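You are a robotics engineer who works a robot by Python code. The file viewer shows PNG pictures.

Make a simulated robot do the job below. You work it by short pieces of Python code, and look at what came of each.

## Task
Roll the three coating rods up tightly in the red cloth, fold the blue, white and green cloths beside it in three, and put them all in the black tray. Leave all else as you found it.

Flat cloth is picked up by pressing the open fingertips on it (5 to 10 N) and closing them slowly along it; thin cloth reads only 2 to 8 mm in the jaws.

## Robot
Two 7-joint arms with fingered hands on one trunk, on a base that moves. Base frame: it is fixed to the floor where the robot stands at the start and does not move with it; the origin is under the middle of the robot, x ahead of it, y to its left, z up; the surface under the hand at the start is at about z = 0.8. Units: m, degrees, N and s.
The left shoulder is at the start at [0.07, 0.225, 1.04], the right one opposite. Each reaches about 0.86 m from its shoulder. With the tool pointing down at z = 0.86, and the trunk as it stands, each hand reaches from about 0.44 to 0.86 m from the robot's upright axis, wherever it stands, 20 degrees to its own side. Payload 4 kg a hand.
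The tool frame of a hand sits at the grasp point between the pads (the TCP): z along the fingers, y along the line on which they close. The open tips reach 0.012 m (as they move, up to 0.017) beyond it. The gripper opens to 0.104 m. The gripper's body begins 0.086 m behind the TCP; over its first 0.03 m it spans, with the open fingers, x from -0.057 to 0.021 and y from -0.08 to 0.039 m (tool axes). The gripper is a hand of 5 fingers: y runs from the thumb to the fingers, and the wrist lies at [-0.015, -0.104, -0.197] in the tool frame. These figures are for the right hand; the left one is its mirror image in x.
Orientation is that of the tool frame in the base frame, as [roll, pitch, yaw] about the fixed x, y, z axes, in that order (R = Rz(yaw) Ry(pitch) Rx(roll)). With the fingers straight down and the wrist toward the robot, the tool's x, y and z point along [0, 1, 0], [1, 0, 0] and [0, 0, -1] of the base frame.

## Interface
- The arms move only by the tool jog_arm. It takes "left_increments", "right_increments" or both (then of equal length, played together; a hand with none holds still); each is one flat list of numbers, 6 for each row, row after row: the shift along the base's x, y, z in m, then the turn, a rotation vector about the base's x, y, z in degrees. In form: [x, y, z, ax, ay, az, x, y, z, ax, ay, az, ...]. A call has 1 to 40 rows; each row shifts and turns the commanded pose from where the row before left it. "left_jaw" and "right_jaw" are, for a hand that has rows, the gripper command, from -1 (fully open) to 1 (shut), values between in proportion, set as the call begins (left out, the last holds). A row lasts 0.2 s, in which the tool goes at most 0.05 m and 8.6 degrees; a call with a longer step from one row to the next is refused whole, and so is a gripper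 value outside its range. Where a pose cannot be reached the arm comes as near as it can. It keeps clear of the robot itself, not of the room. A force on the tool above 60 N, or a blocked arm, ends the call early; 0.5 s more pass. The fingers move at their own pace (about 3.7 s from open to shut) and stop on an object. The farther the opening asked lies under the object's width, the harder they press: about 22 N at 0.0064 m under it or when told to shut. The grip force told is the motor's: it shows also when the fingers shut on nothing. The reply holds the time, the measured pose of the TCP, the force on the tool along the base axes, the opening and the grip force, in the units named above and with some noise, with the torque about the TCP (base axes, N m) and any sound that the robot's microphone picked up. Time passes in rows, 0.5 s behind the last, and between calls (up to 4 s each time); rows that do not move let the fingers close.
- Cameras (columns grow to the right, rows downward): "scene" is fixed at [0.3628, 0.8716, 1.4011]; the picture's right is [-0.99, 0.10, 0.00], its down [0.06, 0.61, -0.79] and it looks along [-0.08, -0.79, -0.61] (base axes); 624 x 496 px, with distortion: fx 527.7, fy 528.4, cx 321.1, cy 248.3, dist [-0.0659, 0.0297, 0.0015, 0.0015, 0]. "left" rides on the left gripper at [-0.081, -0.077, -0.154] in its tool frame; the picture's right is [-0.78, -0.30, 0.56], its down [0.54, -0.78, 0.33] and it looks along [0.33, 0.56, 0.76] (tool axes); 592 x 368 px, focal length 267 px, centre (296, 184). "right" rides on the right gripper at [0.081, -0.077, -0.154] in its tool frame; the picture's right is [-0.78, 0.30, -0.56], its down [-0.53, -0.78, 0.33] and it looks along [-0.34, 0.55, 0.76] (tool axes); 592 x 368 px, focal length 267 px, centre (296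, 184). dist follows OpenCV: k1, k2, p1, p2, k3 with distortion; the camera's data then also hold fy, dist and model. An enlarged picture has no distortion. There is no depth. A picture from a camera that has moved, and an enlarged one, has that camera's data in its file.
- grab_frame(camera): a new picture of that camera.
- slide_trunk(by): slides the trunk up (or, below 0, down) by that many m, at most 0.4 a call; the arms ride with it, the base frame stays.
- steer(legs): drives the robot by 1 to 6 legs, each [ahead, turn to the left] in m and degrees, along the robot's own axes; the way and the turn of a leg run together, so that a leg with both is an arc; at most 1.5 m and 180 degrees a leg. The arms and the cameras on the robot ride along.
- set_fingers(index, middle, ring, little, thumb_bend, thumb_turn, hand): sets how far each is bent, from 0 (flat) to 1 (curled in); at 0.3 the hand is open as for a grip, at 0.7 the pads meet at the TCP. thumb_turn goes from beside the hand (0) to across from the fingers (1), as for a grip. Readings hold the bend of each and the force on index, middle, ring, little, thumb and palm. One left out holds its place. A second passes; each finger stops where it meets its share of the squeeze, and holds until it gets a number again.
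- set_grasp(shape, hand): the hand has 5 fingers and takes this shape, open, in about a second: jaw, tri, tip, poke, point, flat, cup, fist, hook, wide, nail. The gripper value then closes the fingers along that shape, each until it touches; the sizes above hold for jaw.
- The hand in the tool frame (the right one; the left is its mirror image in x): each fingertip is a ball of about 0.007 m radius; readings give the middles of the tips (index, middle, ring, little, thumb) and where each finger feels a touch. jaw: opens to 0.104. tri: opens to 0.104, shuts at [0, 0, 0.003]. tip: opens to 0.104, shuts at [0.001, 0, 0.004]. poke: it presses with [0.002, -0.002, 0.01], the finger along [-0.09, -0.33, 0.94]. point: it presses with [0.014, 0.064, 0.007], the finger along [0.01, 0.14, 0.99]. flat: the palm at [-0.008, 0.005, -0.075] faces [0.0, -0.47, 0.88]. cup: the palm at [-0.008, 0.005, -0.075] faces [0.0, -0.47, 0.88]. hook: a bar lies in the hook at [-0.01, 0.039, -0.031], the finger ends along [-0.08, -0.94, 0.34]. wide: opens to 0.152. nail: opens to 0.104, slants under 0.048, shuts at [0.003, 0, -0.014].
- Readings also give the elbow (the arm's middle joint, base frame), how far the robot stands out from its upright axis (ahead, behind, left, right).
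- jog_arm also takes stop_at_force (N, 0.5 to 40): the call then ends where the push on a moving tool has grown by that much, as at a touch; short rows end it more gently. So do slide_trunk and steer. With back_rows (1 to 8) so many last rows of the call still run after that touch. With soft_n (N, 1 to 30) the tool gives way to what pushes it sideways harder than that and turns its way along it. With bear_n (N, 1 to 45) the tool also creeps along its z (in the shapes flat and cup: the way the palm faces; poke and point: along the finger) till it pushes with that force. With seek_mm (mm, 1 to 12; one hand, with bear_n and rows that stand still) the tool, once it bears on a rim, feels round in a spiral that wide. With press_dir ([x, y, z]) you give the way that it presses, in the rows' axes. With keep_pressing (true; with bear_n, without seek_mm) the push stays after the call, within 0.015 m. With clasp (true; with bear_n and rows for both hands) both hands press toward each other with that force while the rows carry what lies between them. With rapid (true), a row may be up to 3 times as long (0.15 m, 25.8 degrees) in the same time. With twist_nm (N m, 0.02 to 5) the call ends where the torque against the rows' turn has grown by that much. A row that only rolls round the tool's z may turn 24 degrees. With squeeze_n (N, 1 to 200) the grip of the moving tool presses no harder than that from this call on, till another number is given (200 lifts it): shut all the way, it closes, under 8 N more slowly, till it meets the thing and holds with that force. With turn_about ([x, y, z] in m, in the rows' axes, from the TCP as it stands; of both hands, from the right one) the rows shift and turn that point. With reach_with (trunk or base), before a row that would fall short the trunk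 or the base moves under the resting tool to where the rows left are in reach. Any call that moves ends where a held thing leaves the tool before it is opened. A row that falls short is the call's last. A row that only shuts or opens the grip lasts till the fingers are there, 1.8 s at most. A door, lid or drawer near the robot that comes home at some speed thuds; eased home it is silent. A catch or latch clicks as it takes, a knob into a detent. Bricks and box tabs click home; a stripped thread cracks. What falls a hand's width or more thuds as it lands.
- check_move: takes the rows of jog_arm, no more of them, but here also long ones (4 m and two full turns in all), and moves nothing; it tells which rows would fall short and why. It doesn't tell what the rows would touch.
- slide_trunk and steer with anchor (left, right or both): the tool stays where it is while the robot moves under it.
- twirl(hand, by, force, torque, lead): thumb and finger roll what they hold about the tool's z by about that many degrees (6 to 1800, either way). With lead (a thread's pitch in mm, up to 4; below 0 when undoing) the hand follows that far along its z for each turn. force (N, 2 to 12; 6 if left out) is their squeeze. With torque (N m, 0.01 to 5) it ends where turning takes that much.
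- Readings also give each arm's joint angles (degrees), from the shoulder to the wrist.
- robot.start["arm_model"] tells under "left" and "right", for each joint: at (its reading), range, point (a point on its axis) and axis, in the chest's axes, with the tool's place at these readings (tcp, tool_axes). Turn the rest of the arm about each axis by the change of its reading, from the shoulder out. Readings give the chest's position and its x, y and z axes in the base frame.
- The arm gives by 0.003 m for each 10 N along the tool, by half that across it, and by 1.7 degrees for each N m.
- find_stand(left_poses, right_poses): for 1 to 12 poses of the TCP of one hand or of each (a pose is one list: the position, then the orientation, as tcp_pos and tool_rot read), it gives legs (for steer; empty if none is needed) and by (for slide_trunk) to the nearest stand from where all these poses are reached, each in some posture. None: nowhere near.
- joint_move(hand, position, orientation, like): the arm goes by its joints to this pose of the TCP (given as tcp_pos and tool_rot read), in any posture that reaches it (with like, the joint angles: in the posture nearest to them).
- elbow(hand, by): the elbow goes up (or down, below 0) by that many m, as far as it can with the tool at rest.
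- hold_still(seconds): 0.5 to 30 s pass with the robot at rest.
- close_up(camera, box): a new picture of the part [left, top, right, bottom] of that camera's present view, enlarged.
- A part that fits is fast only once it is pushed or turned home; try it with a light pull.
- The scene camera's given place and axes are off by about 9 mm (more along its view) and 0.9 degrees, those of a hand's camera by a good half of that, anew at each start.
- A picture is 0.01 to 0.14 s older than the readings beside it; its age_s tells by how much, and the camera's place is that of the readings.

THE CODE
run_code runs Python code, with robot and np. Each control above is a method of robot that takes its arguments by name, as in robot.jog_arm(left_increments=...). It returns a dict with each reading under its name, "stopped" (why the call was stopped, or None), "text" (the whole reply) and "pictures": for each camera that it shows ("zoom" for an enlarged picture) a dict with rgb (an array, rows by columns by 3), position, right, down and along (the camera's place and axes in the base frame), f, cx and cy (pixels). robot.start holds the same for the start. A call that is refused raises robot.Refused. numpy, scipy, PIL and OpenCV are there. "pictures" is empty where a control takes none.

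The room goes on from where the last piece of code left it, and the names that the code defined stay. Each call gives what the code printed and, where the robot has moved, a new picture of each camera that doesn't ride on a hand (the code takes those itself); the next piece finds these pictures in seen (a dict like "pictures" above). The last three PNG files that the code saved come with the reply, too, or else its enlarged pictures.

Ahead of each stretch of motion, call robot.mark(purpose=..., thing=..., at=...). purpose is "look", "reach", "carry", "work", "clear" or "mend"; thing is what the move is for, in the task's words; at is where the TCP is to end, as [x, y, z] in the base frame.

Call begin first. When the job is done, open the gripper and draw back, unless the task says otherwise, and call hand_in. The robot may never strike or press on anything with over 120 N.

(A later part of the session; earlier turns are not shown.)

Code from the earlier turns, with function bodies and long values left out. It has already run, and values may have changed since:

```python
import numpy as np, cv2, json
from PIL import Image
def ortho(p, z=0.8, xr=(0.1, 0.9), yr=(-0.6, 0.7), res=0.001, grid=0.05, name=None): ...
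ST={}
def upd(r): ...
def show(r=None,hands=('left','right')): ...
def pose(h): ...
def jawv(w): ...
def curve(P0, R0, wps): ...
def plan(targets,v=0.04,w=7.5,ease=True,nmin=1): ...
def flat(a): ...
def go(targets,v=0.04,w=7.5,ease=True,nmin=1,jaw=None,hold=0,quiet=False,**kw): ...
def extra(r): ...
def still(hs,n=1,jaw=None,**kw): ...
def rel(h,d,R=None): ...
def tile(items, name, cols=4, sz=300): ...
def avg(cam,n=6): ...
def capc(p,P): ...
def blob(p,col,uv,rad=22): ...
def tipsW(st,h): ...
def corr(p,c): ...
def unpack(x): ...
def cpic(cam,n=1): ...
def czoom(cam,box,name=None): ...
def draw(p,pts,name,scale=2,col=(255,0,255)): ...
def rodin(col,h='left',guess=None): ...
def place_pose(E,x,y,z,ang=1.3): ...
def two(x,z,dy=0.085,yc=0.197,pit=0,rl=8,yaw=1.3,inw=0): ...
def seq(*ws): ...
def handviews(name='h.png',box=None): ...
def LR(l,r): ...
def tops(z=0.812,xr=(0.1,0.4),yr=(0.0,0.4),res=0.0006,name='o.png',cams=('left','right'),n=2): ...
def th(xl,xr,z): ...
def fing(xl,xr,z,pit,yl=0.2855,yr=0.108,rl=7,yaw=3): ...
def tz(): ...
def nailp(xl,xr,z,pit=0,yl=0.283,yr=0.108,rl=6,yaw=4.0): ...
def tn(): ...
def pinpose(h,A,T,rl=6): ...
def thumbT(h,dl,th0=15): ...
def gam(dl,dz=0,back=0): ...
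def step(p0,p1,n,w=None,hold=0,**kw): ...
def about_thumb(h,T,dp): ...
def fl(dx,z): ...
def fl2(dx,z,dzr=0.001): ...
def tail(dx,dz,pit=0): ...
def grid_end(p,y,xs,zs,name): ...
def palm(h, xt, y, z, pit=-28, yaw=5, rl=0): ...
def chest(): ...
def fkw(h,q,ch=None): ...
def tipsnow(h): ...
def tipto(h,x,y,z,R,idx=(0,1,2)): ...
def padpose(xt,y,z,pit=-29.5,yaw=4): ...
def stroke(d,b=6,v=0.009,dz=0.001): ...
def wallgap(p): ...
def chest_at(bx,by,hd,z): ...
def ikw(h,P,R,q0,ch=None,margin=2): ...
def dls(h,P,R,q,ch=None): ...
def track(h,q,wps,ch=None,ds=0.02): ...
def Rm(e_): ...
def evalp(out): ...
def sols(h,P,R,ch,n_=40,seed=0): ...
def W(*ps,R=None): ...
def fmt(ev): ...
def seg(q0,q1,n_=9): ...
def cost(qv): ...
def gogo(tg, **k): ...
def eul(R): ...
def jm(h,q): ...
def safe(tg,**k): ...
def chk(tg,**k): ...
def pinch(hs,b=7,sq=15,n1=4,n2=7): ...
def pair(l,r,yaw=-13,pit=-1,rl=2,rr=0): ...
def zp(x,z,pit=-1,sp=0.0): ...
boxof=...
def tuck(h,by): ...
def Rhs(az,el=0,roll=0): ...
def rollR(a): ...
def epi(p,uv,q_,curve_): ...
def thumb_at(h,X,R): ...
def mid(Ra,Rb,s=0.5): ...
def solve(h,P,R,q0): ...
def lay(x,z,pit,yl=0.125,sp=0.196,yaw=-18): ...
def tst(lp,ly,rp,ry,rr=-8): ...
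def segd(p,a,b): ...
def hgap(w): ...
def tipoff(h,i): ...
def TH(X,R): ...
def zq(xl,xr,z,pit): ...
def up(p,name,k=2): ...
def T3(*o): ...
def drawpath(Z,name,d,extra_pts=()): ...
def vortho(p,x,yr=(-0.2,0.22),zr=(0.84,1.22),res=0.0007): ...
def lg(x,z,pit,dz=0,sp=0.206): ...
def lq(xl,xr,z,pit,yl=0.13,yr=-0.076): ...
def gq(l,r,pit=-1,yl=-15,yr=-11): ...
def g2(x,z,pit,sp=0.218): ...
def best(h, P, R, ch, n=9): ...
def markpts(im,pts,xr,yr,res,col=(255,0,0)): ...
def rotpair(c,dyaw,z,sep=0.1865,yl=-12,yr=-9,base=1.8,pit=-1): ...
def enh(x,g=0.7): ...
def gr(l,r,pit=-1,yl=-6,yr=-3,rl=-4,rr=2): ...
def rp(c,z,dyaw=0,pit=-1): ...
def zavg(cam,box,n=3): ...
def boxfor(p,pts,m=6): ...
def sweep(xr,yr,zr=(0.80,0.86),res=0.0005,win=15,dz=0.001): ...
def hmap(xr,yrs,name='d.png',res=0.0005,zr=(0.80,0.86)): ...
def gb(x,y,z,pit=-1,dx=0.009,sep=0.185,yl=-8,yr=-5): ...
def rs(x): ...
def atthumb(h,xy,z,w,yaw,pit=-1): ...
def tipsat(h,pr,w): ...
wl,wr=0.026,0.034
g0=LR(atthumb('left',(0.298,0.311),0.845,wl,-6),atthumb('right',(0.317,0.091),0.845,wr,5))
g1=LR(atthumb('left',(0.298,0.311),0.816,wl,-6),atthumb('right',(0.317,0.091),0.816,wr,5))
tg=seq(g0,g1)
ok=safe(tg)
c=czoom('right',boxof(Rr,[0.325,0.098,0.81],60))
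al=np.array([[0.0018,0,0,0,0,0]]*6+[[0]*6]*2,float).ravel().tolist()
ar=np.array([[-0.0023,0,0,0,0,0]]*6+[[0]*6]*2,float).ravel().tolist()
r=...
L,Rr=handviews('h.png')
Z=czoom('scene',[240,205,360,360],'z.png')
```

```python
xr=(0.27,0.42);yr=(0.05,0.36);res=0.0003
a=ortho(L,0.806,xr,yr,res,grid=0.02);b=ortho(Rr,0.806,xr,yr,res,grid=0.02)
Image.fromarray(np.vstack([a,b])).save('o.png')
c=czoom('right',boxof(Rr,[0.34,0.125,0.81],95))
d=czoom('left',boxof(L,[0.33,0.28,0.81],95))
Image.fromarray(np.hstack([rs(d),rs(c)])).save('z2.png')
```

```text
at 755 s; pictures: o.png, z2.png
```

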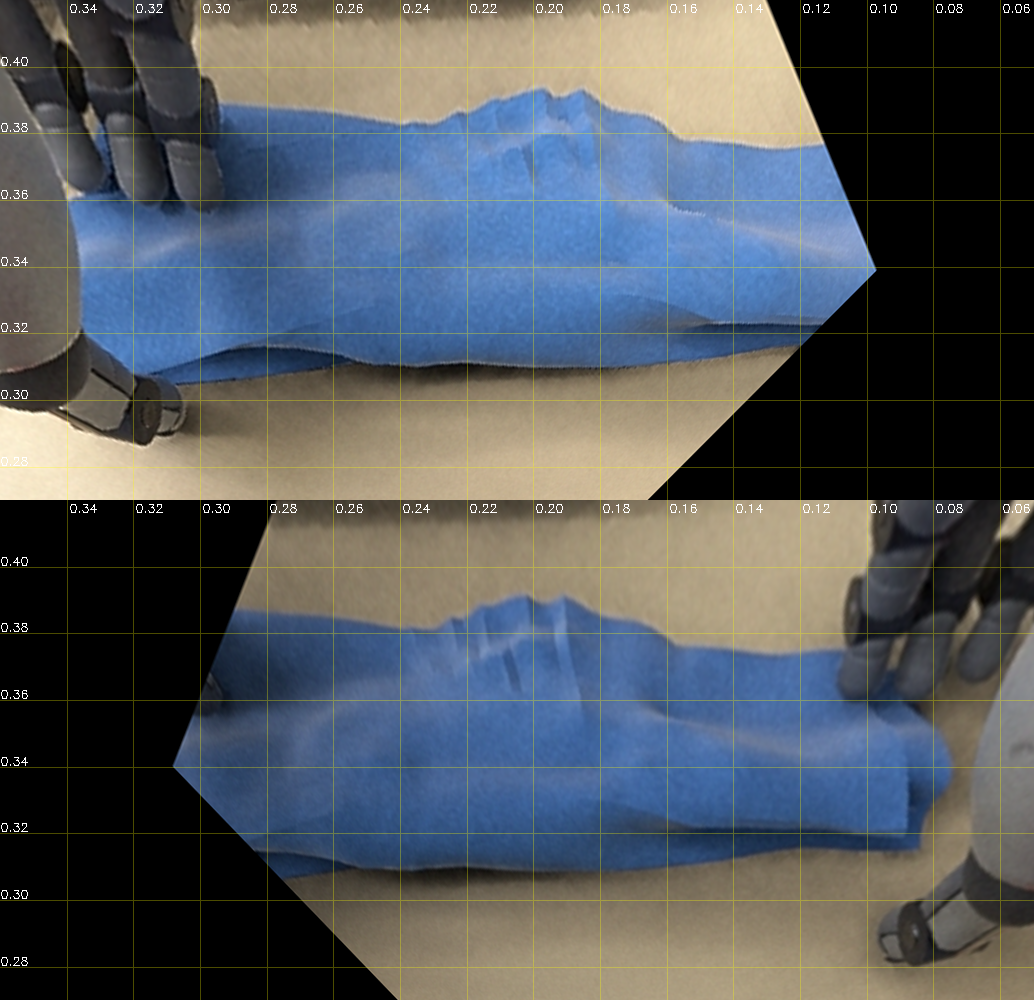

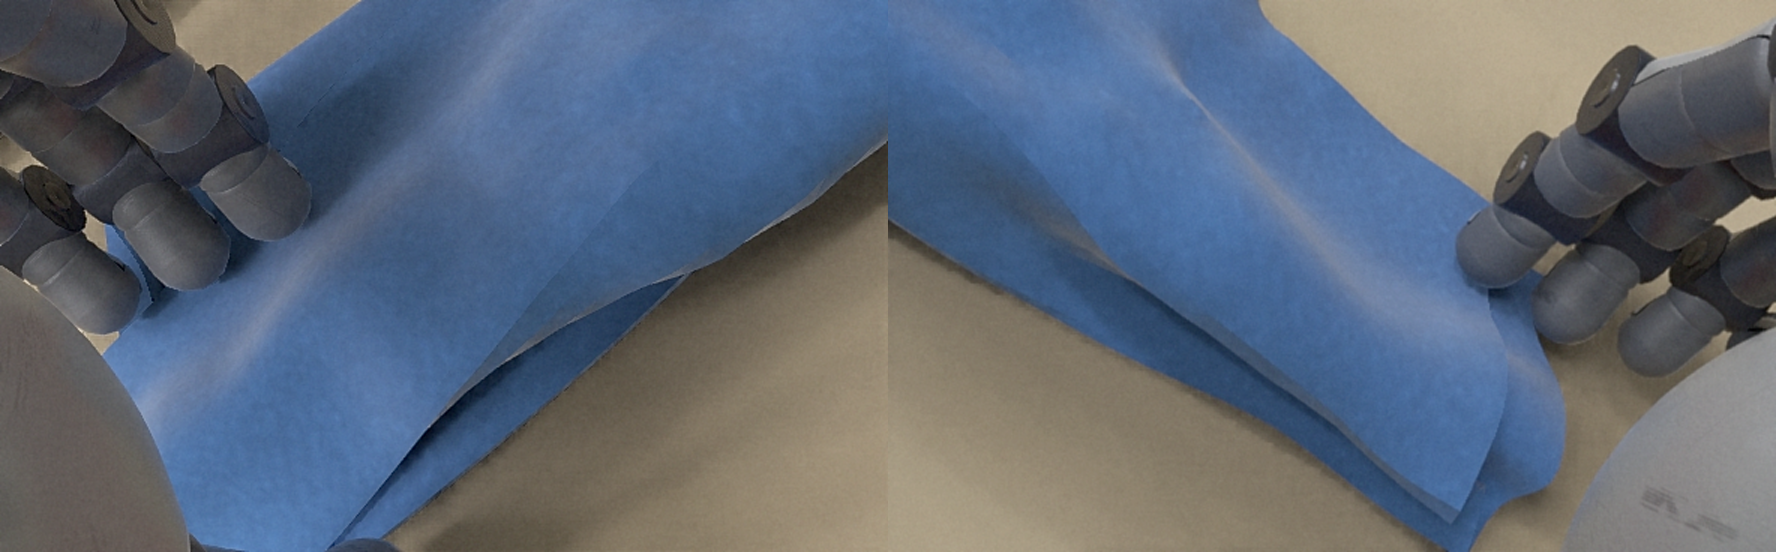

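```python
we=0.013
P=lambda h:pose(h)[0]
u0=LR((P('left')+[0,0,0.022],pose('left')[1]),(P('right')+[0,0,0.026],pose('right')[1]))
g0=LR(atthumb('left',(0.304,0.302),0.846,we,-3,-7),atthumb('right',(0.309,0.110),0.846,we,0,-7))
g1=LR(atthumb('left',(0.304,0.302),0.816,we,-3,-7),atthumb('right',(0.309,0.110),0.816,we,0,-7))
print(hgap(g0),g1['left'][0],g1['right'][0]);print(tipsat('left',g1['left'],we).round(4),tipsat('right',g1['right'],we).round(4))
if safe(seq(u0,g0,g1)):
    robot.mark(purpose='mend',thing='blue cloth',at=g1['left'][0].round(3).tolist())
    gogo(seq(u0),v=0.015)
    gogo(seq(g0),v=0.005,hold=2,jaw={'left':jawv(we),'right':jawv(we)})
    L,Rr=handviews('h.png')
    xr=(0.27,0.42);yr=(0.05,0.36);res=0.0003
    a=ortho(L,0.805,xr,yr,res,grid=0.02);b=ortho(Rr,0.805,xr,yr,res,grid=0.02)
    for im in (a,b):
        markpts(im,tipsat('left',g1['left'],we),xr,yr,res);markpts(im,tipsat('right',g1['right'],we),xr,yr,res)
    Image.fromarray(np.vstack([a,b])).save('o.png')
```

```text
[0.014 0.083 0.082] [0.31782178 0.30152302 0.816     ] [0.3228278  0.10991762 0.816     ]
[[0.3313 0.2947 0.8145]
 [0.3323 0.3116 0.8131]
 [0.3336 0.3283 0.8163]
 [0.304  0.302  0.8113]] [[0.3367 0.1159 0.8143]
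 [0.3367 0.099  0.8135]
 [0.3372 0.0824 0.8173]
 [0.309  0.11   0.8113]]
left er 0.000 mg 24 j4 wall 0.597 ez 1.03 ey 0.57..0.58 [  1.  32. -57. 115. -16. -58.  59.]
right er 0.000 mg 19 j4 wall 0.048 ez 1.02 ey -0.21..-0.18 [-12.  27. -48. 119. -32. -71.  71.]
every row is in reach
t 756.3 stopped None base [-0.032, 0.1711, 10.2] chest z 1.3156
  left [0.3293, 0.3089, 0.835] [179.0, 3.4, 84.2] F [-0.1, -0.3, -1.4] w 0.0504 g 0.0 ff [0.0, 0.0, 0.0, 0.0, 0.0, 0.0] q [7.8, 33.3, -56.1, 117.0, -1.5, -63.8, 51.0]
  right [0.3273, 0.0936, 0.8367] [179.1, -1.2, 95.2] F [0.2, -0.6, -1.2] w 0.0617 g 0.0 ff [0.0, 0.1, 0.1, 0.0, 0.0, 0.0] q [-9.7, 33.2, -44.8, 124.6, -17.1, -72.9, 62.4]
t 757.9 stopped None base [-0.0319, 0.1711, 10.2] chest z 1.3157
  left [0.3181, 0.3016, 0.8458] [173.2, 3.1, 86.7] F [0.3, 0.3, -0.2] w 0.0137 g 0.0 ff [0.0, 0.1, 0.0, 0.0, 0.0, 0.0] q [2.1, 32.7, -56.1, 120.3, -13.6, -63.0, 56.2]
  right [0.3231, 0.1098, 0.8451] [172.9, -0.7, 89.9] F [0.7, 0.0, -0.4] w 0.0131 g 0.0 ff [0.1, 0.1, 0.0, 0.1, 0.1, 0.0] q [-12.5, 27.5, -47.3, 124.0, -31.4, -75.4, 67.6]
at 758 s; pictures: scene, h.png, o.png
```

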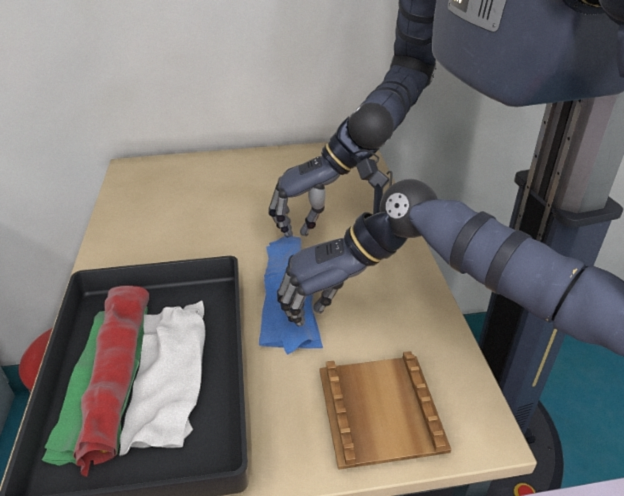

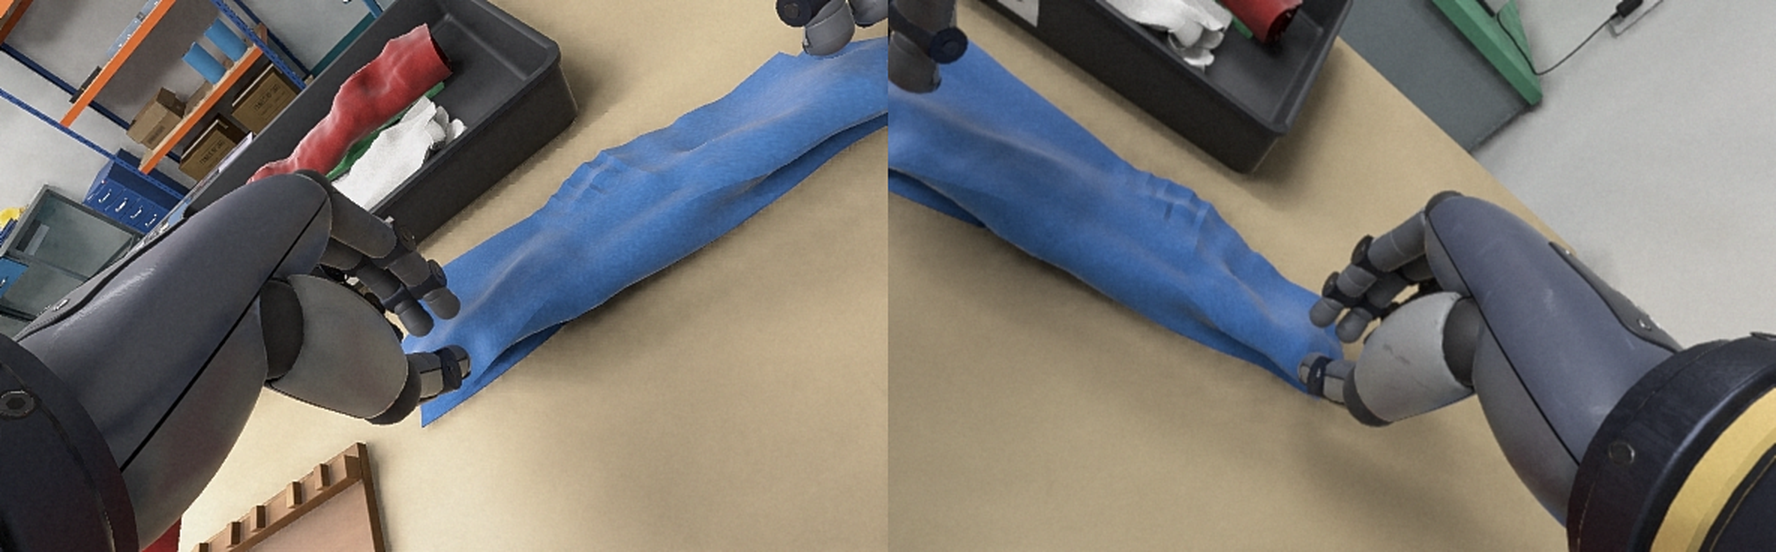

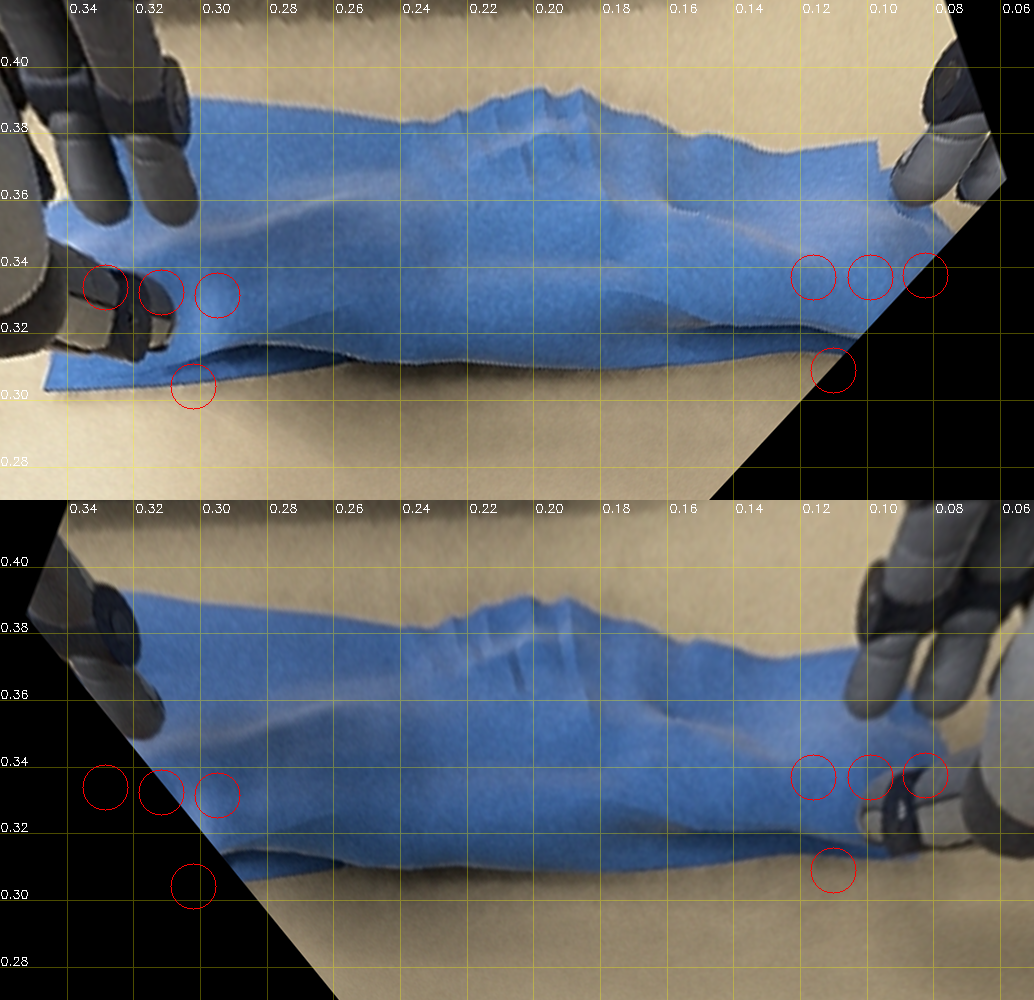

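```python
g1=LR(atthumb('left',(0.306,0.305),0.817,we,-3,-7),atthumb('right',(0.311,0.110),0.817,we,0,-7))
gogo(seq(g1),v=0.012)
pinch(['left','right'],b=8,sq=15,n1=4,n2=6)
L,Rr=handviews('h.png')
Z=czoom('scene',[240,205,360,360],'z.png')
```

```text
t 759.1 stopped None base [-0.0319, 0.1711, 10.2] chest z 1.3157
  left [0.3196, 0.3042, 0.8175] [173.1, 2.6, 87.2] F [-0.4, 1.2, 1.6] w 0.0146 g 0.2 ff [0.1, 0.1, 0.1, 0.0, 0.0, 0.0] q [1.0, 31.7, -56.1, 115.1, -16.3, -58.8, 57.8]
  right [0.3247, 0.1091, 0.8173] [172.8, -1.2, 89.8] F [-0.1, -0.3, 0.7] w 0.0135 g 0.1 ff [0.0, 0.0, 0.0, 0.1, 0.0, 0.0] q [-12.4, 27.7, -47.9, 118.8, -32.4, -70.9, 71.3]
t 760.4 stopped None base [-0.032, 0.1711, 10.2] chest z 1.3159
  left [0.3186, 0.304, 0.8151] [173.0, 2.6, 87.2] F [-1.2, 2.1, 8.0] w 0.0131 g 0.1 ff [0.1, 0.0, 0.0, 0.0, 6.0, 0.0] q [0.9, 31.5, -56.1, 114.6, -16.5, -58.3, 57.9]
  right [0.3245, 0.1093, 0.8143] [172.7, -1.3, 89.9] F [-1.5, -1.2, 9.1] w 0.0121 g 0.0 ff [0.0, 0.0, 0.0, 0.0, 5.8, 0.0] q [-12.4, 27.6, -47.8, 118.1, -32.6, -70.2, 71.6]
left [0.8126 0.8119 0.815  0.8107]
right [0.8124 0.8117 0.8151 0.8099]
t 763.0 stopped None base [-0.0319, 0.1711, 10.2] chest z 1.3157
  left [0.3195, 0.3037, 0.8166] [172.7, 2.8, 87.1] F [-1.0, 2.0, 8.5] w 0.0 g 15.3 ff [0.0, 0.0, 0.0, 0.0, 0.1, 0.0] q [0.8, 31.6, -56.0, 114.8, -16.7, -58.1, 58.0]
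  right [0.3243, 0.1099, 0.814] [172.6, -1.3, 89.9] F [-0.8, -0.4, 7.2] w 0.0 g 14.7 ff [0.1, 0.0, 0.1, 0.0, 0.1, 0.1] q [-12.5, 27.5, -47.8, 118.0, -32.9, -70.1, 71.7]
left [[0.326, 0.299, 0.812], [0.327, 0.315, 0.812], [0.32, 0.331, 0.814], [0.313, 0.304, 0.812]]
right [[0.327, 0.118, 0.811], [0.329, 0.099, 0.811], [0.323, 0.082, 0.813], [0.324, 0.108, 0.811]]
at 763 s; pictures: scene, h.png, z.png
```

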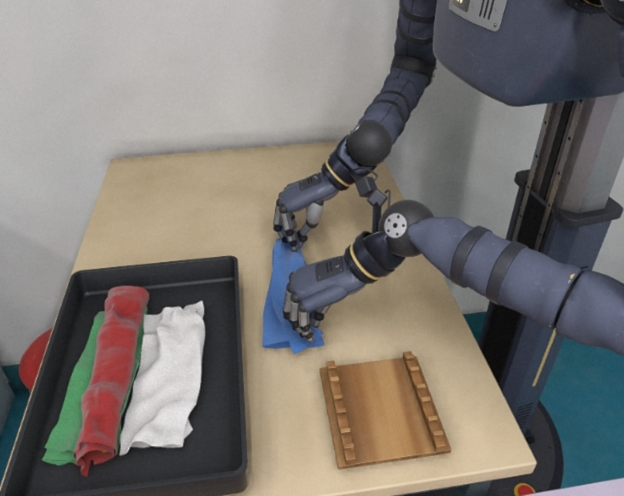

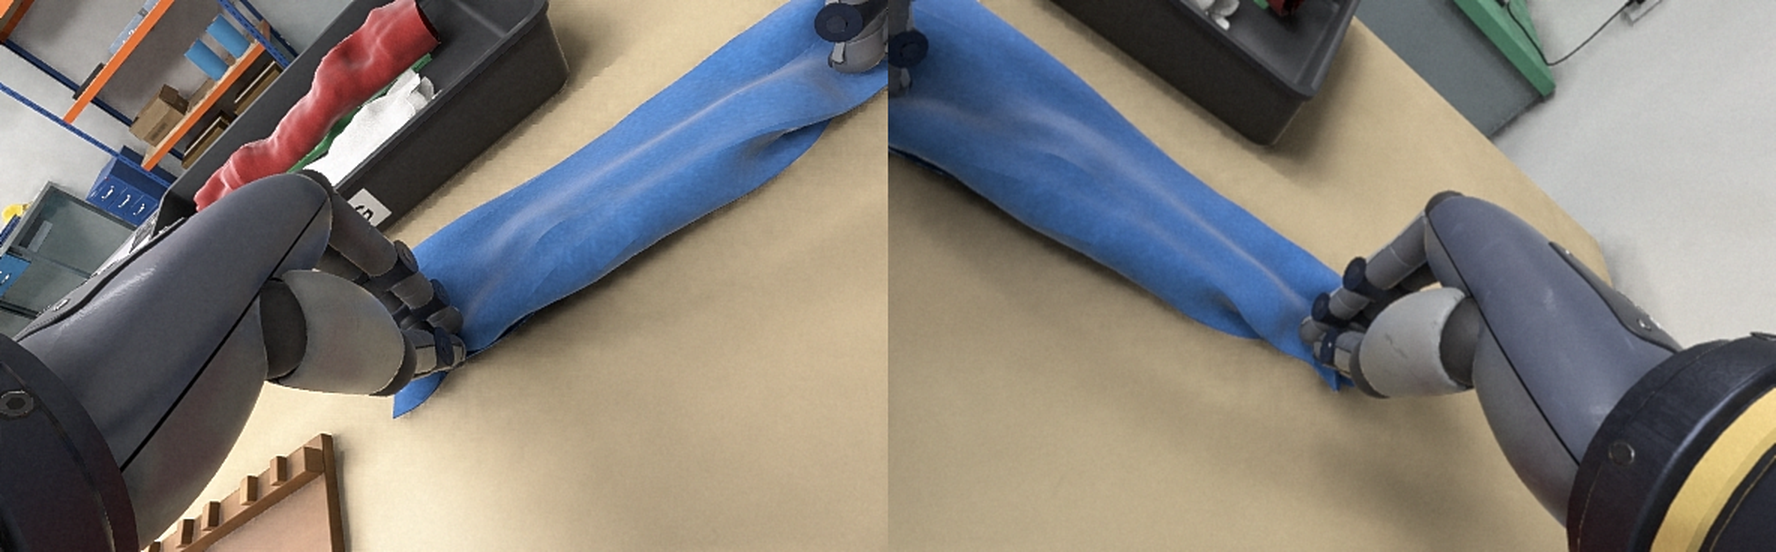

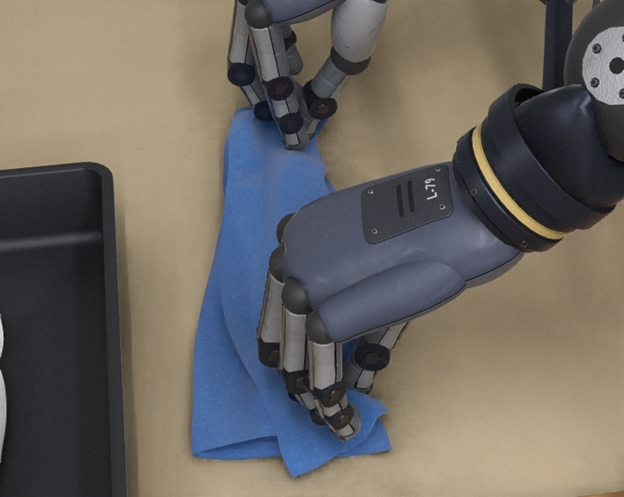

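```python
RL,RR=g1['left'][1],g1['right'][1]
def ge(x,y,z,dx=0.0048,sep=0.194): return LR((np.array([x-dx/2,y+sep/2,z]),RL),(np.array([x+dx/2,y-sep/2,z]),RR))
go(seq(ge(0.326,0.207,0.848)),v=0.01)
L,Rr=handviews('h.png')
Z=czoom('scene',[240,205,360,360],'z.png')
```

```text
t 764.4 stopped None base [-0.0319, 0.1711, 10.2] chest z 1.3157
  left [0.3236, 0.3048, 0.8444] [173.0, 2.7, 87.2] F [0.3, 1.0, -0.7] w 0.0 g 15.3 ff [0.0, 0.0, 0.1, 0.0, 0.0, 0.0] q [2.0, 32.1, -55.1, 119.6, -13.6, -62.8, 55.5]
  right [0.329, 0.109, 0.8438] [173.4, -0.8, 89.8] F [-0.3, 0.1, -2.2] w 0.0 g 2.7 ff [0.0, 0.1, 0.0, 0.0, 0.0, 0.0] q [-11.6, 27.5, -46.7, 123.5, -29.7, -75.3, 67.0]
at 765 s; pictures: scene, h.png, z.png
```

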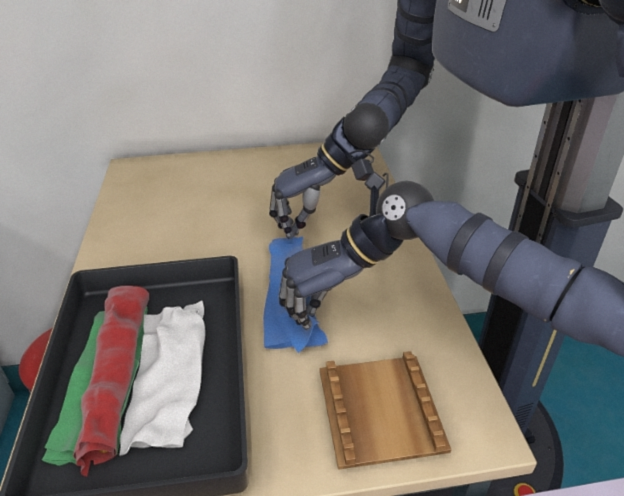

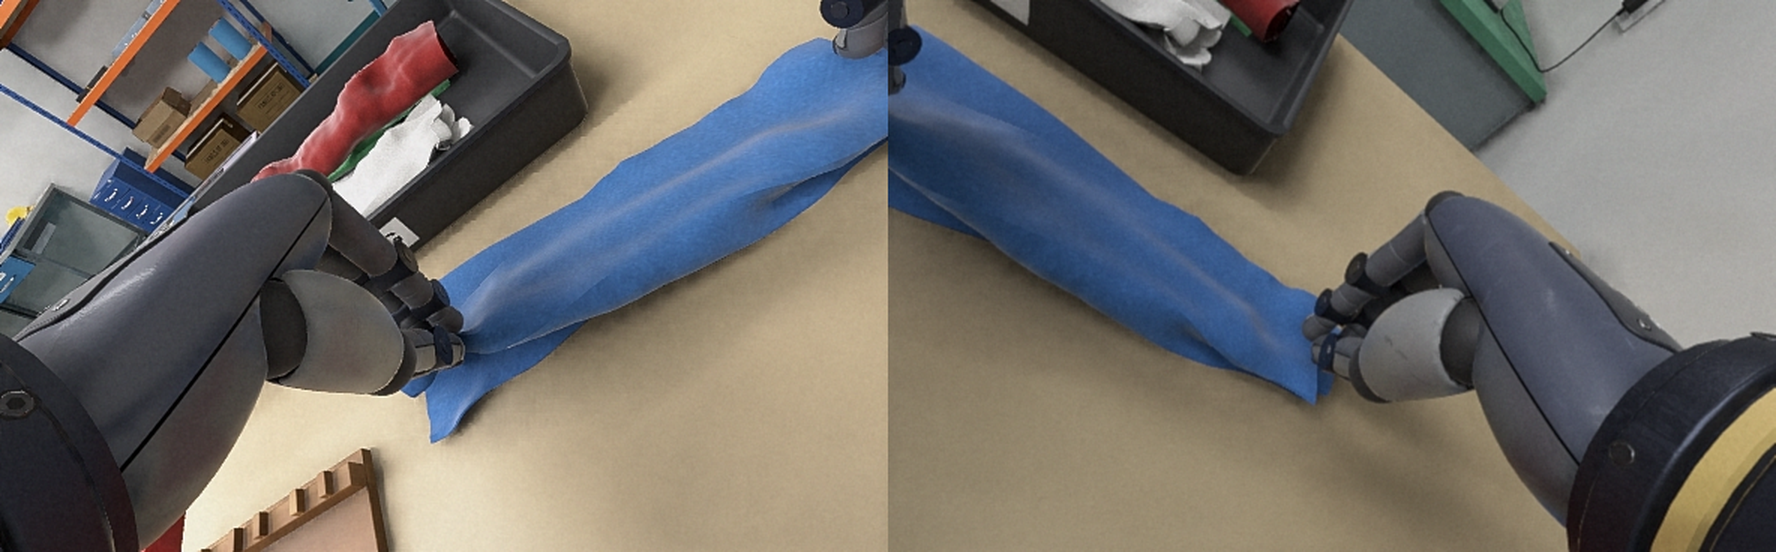

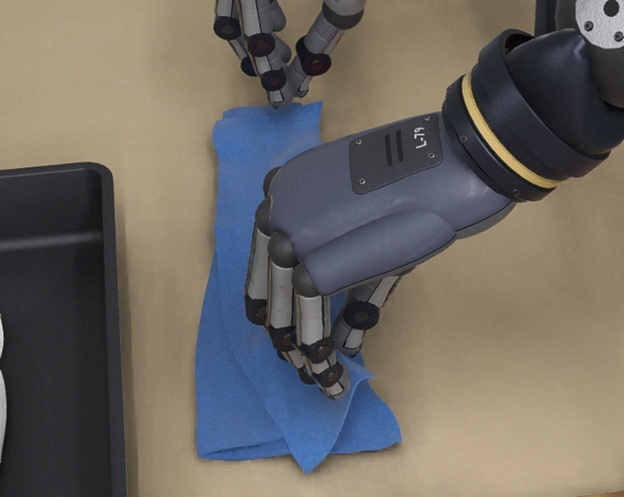

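```python
xr=(0.27,0.42);yr=(0.05,0.36);res=0.0003
a=ortho(L,0.807,xr,yr,res,grid=0.02);b=ortho(Rr,0.807,xr,yr,res,grid=0.02)
Image.fromarray(np.vstack([a,b])).save('o.png')
c=czoom('right',boxof(Rr,[0.33,0.125,0.81],85))
d=czoom('left',boxof(L,[0.325,0.28,0.82],85))
Image.fromarray(np.hstack([rs(d),rs(c)])).save('z2.png')
Z=czoom('scene',[255,290,345,362],'z.png')
```

```text
at 765 s; pictures: o.png, z2.png, z.png
```

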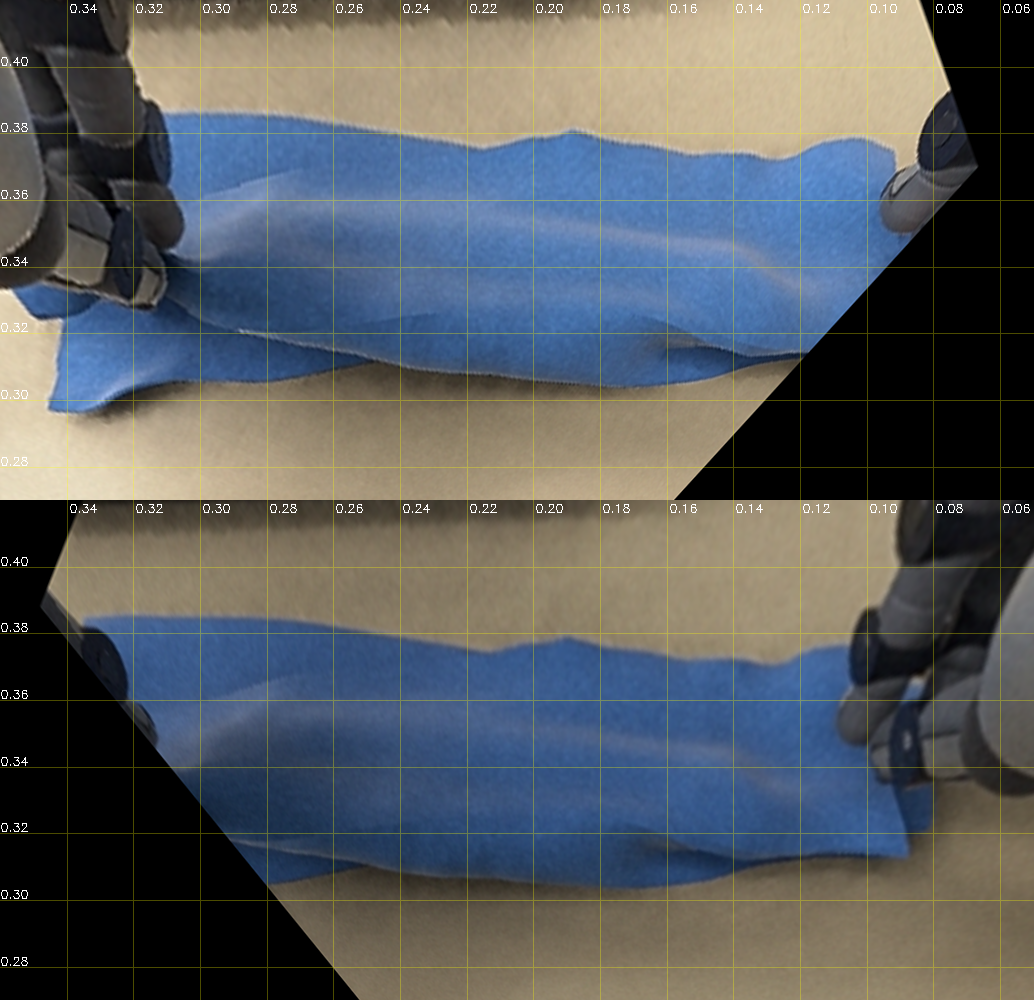

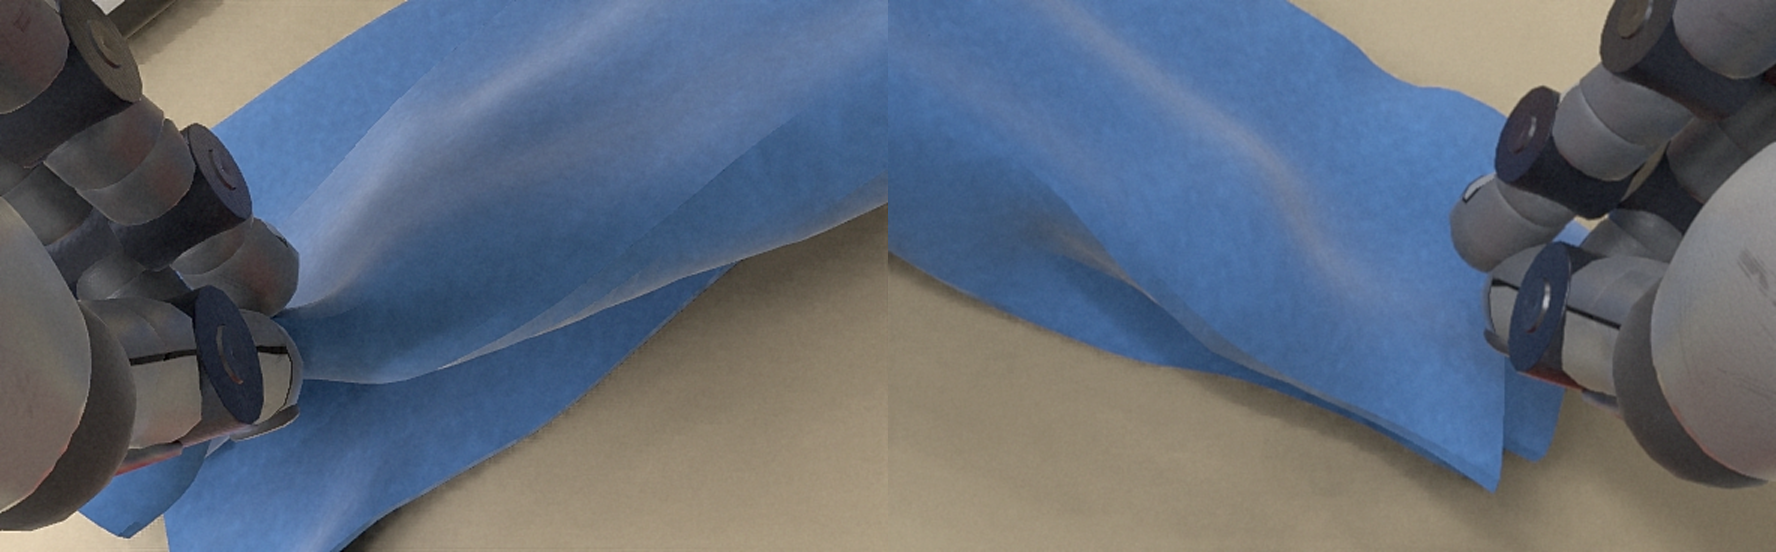

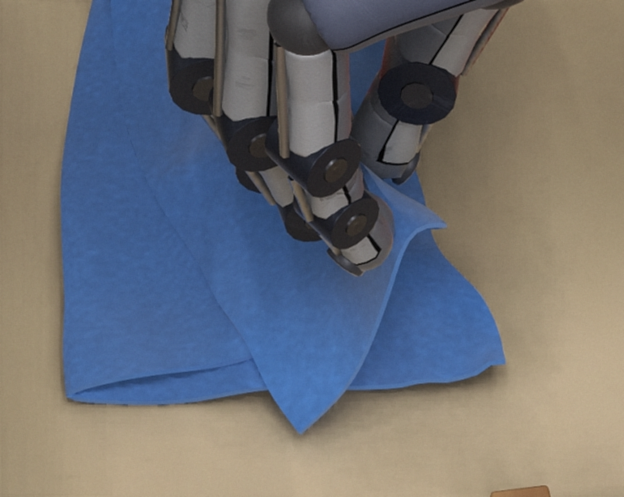

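```python
wr=0.02
gl=(np.array([0.3205,0.304,0.823]),RL)
r0=atthumb('right',(0.326,0.110),0.842,wr,2,-3);r1=atthumb('right',(0.326,0.110),0.817,wr,2,-3)
tg=seq(LR((np.array([0.322,0.304,0.834]),RL),r0),LR(gl,r1))
print(hgap(LR(gl,r1)))
if safe(tg):
    robot.mark(purpose='mend',thing='blue cloth',at=r1[0].round(3).tolist())
    go({'left':[(np.array([0.322,0.304,0.834]),RL)],'right':[r0]},v=0.004,hold=1,jaw={'right':jawv(wr)})
    gogo(seq(LR(gl,r1)),v=0.012)
    still(['right'],4,bear_n=6,press_dir=[0,0,-1])
    print(tipsW(ST,'right').round(3).tolist())
    L,Rr=handviews('h.png')
    Z=czoom('scene',[240,205,360,360],'z.png')
```

```text
[0.029 0.092 0.087]
left er 0.000 mg 26 j4 wall 0.599 ez 1.03 ey 0.57..0.57 [  1.  32. -55. 116. -15. -59.  57.]
right er 0.000 mg 22 j4 wall 0.076 ez 1.02 ey -0.18..-0.18 [ -8.  28. -45. 118. -22. -72.  65.]
every row is in reach
t 766.3 stopped None base [-0.0319, 0.1711, 10.2] chest z 1.3157
  left [0.3224, 0.3044, 0.8337] [173.0, 3.2, 87.1] F [-0.2, 0.2, 1.1] w 0.0 g 14.8 ff [0.0, 0.0, 0.0, 0.1, 0.0, 0.1] q [1.3, 32.1, -55.1, 117.8, -14.3, -60.5, 56.3]
  right [0.3436, 0.1106, 0.8421] [176.8, -1.1, 92.1] F [-0.9, -0.4, -1.0] w 0.0196 g 0.1 ff [0.0, 0.1, 0.0, 0.0, 0.1, 0.1] q [-8.1, 28.1, -44.8, 122.5, -21.2, -75.3, 62.8]
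t 767.3 stopped None base [-0.0319, 0.1711, 10.2] chest z 1.3152
  left [0.3207, 0.3037, 0.8227] [173.0, 3.2, 87.1] F [0.5, 0.5, 0.7] w 0.0 g 15.4 ff [0.0, 0.0, 0.0, 0.0, 0.0, 0.1] q [0.7, 31.7, -55.2, 116.1, -15.4, -58.9, 57.0]
  right [0.3433, 0.111, 0.8171] [176.8, -1.1, 92.1] F [0.8, -0.1, 1.0] w 0.0196 g 0.0 ff [0.0, 0.1, 0.0, 0.0, 0.1, 0.0] q [-8.1, 28.1, -46.0, 118.1, -22.5, -71.6, 65.5]
t 768.6 stopped None base [-0.0319, 0.1711, 10.2] chest z 1.3152
  right [0.3439, 0.1113, 0.8153] [177.3, -0.8, 92.0] F [-0.7, -0.3, 5.3] w 0.0202 g 0.2 ff [0.0, 0.1, 0.0, 0.0, 0.0, 0.0] q [-7.7, 27.8, -46.0, 117.6, -22.1, -72.0, 65.1]
[[0.361, 0.118, 0.812], [0.362, 0.101, 0.812], [0.363, 0.084, 0.816], [0.364, 0.069, 0.828], [0.325, 0.111, 0.812]]
at 769 s; pictures: scene, h.png, z.png
```

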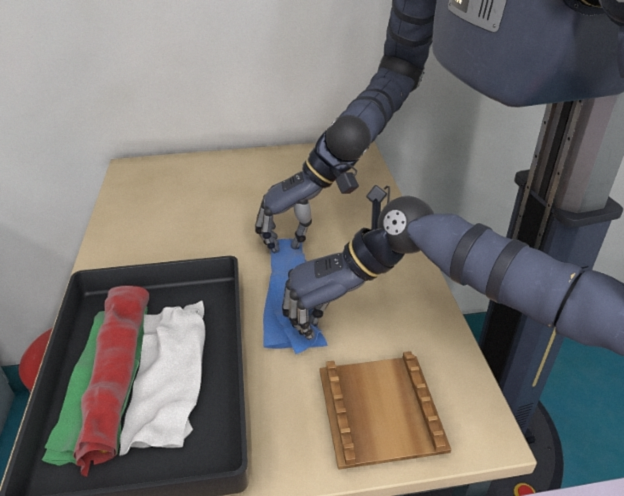

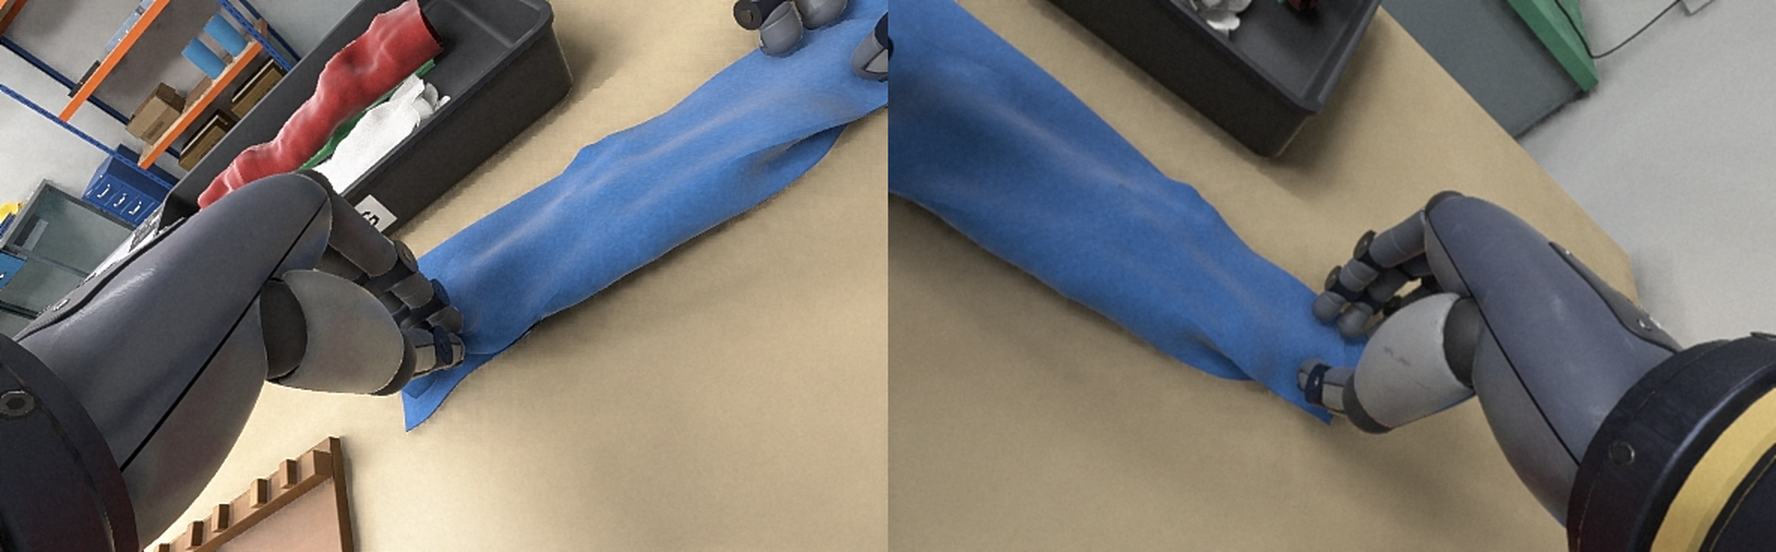

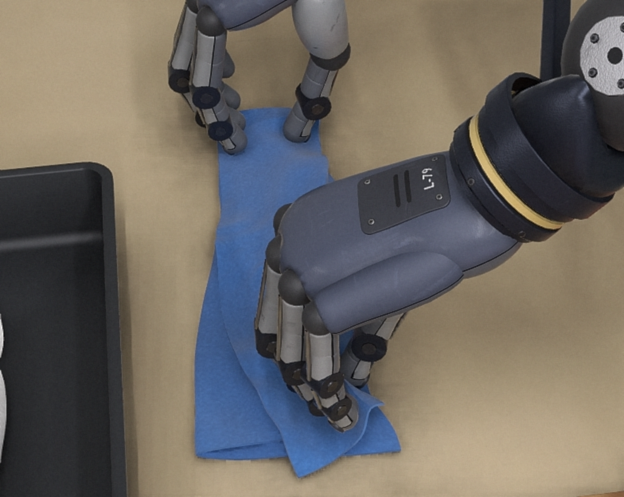

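```python
ar=np.array([[-0.0022,0,0,0,0,0]]*5+[[0]*6]*2,float).ravel().tolist()
r=upd(robot.jog_arm(right_increments=ar,right_jaw=jawv(0.044),bear_n=5,press_dir=[0,0,-1]));show();extra(r)
print(tipsW(ST,'right').round(3).tolist())
L,Rr=handviews('h.png')
Z=czoom('scene',[255,215,335,280],'z.png')
c=czoom('right',boxof(Rr,[0.335,0.115,0.81],85),'z2.png')
```

```text
t 770.6 stopped None base [-0.032, 0.1711, 10.2] chest z 1.3152
  left [0.3201, 0.3036, 0.8228] [173.0, 3.2, 87.1] F [0.5, 0.3, 0.6] w 0.0 g 15.0 ff [0.0, 0.0, 0.0, 0.0, 0.0, 0.0] q [0.7, 31.7, -55.2, 116.1, -15.4, -58.9, 57.0]
  right [0.3328, 0.1111, 0.8153] [177.5, -0.8, 92.0] F [0.2, -0.8, 7.2] w 0.0455 g 0.0 ff [0.0, 0.0, 0.0, 0.0, 0.0, 0.1] q [-9.1, 27.9, -46.4, 118.6, -23.2, -72.2, 65.5]
[[0.363, 0.118, 0.813], [0.362, 0.101, 0.813], [0.364, 0.084, 0.816], [0.364, 0.07, 0.828], [0.302, 0.11, 0.811]]
at 771 s; pictures: scene, h.png, z.png, z2.png
```

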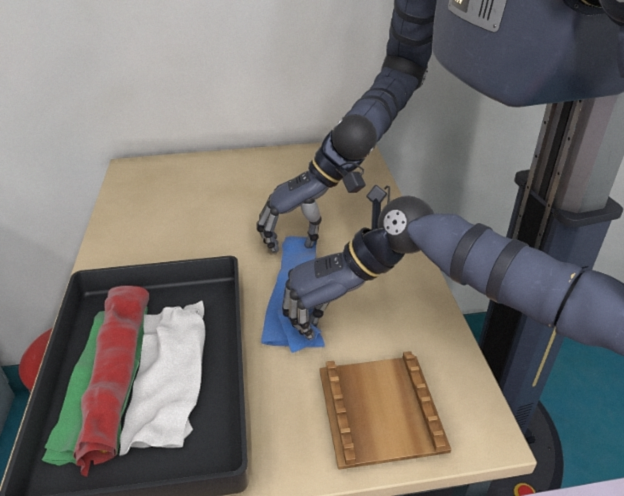

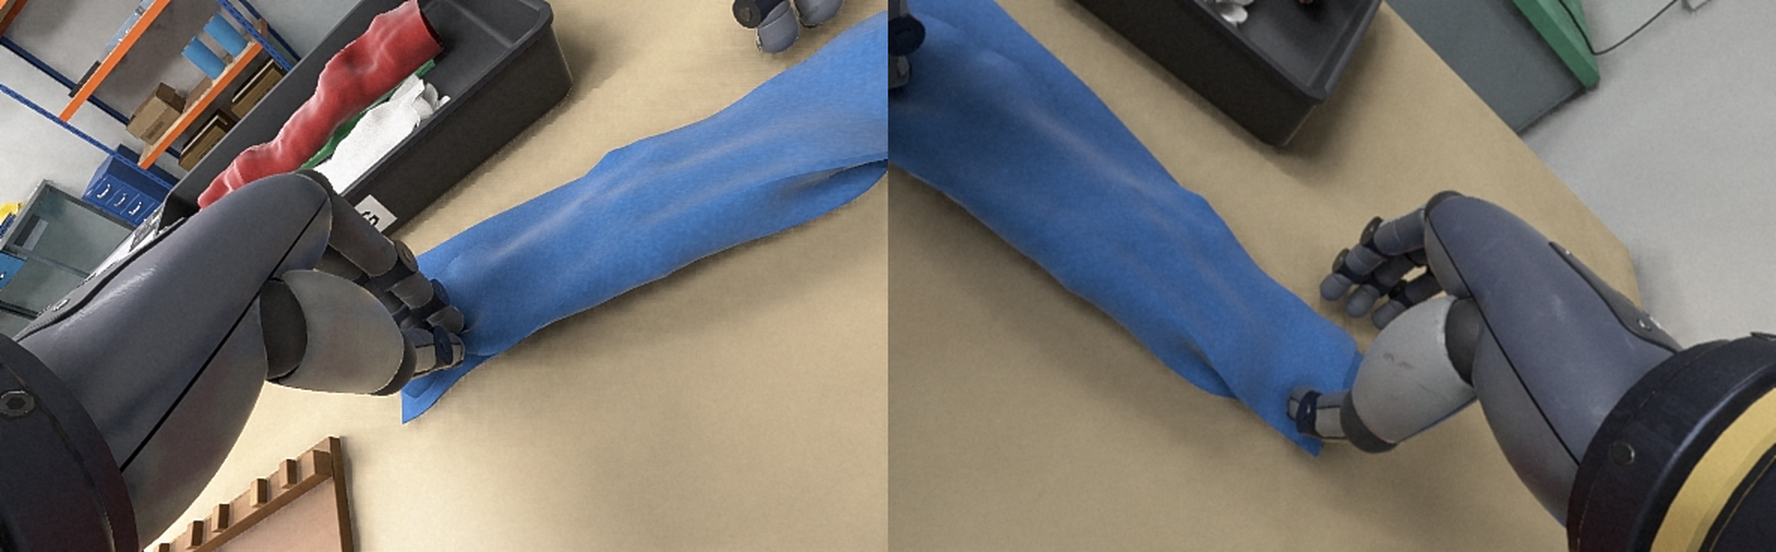

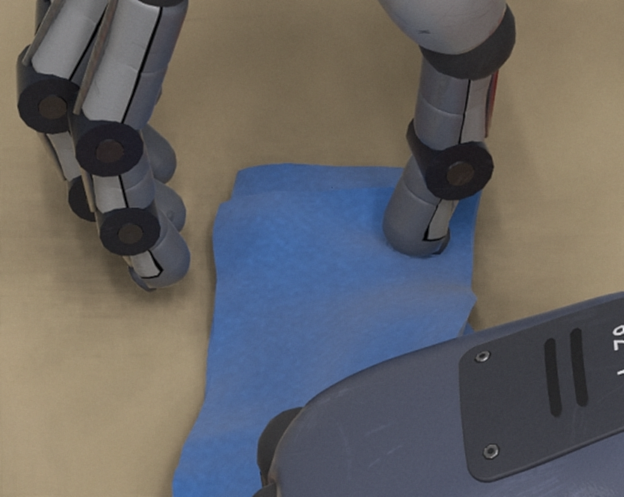

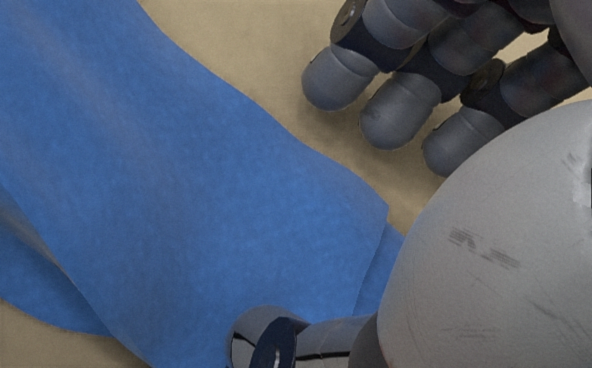

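```python
robot.mark(purpose='mend',thing='blue cloth',at=[0.286,0.304,0.817])
Pl=pose('left')[0];Pr,Rr_=pose('right')
tg={'left':[(np.array([0.286,0.304,0.818]),RL)]}
if safe(tg):
    still(['left'],4,bear_n=6,press_dir=[0,0,-1])
    al=np.array([[-0.005,0,0,0,0,0]]*7,float).ravel().tolist()
    r=upd(robot.jog_arm(left_increments=al,bear_n=6,press_dir=[0,0,-1]));show();extra(r)
    L,Rr=handviews('h.png')
    Z=czoom('scene',[255,215,375,365],'z.png')
```

```text
left er 0.000 mg 25 j4 wall 0.600 ez 1.03 ey 0.57..0.57 [ -4.  34. -56. 119. -20. -58.  59.]
every row is in reach
t 771.9 stopped None base [-0.032, 0.1711, 10.2] chest z 1.3152
  left [0.32, 0.3036, 0.8194] [172.9, 3.3, 87.1] F [0.6, 0.8, 4.7] w 0.0 g 15.6 ff [0.1, 0.0, 0.0, 0.0, 0.0, 0.0] q [0.5, 31.6, -55.2, 115.4, -15.8, -58.2, 57.2]
t 773.8 stopped None base [-0.0319, 0.1711, 10.2] chest z 1.3152
  left [0.2861, 0.303, 0.8174] [172.8, 3.0, 86.7] F [1.3, 1.7, 5.8] w 0.0 g 15.3 ff [0.1, 0.0, 0.0, 0.0, 0.2, 0.0] q [-4.7, 33.4, -55.5, 118.6, -20.6, -57.8, 58.9]
  right [0.3324, 0.1109, 0.8155] [177.5, -0.8, 92.0] F [-0.7, -1.1, 6.5] w 0.0437 g 0.1 ff [0.0, 0.1, 0.1, 0.0, 0.1, 0.0] q [-9.2, 27.9, -46.4, 118.7, -23.1, -72.3, 65.5]
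at 774 s; pictures: scene, h.png, z.png
```

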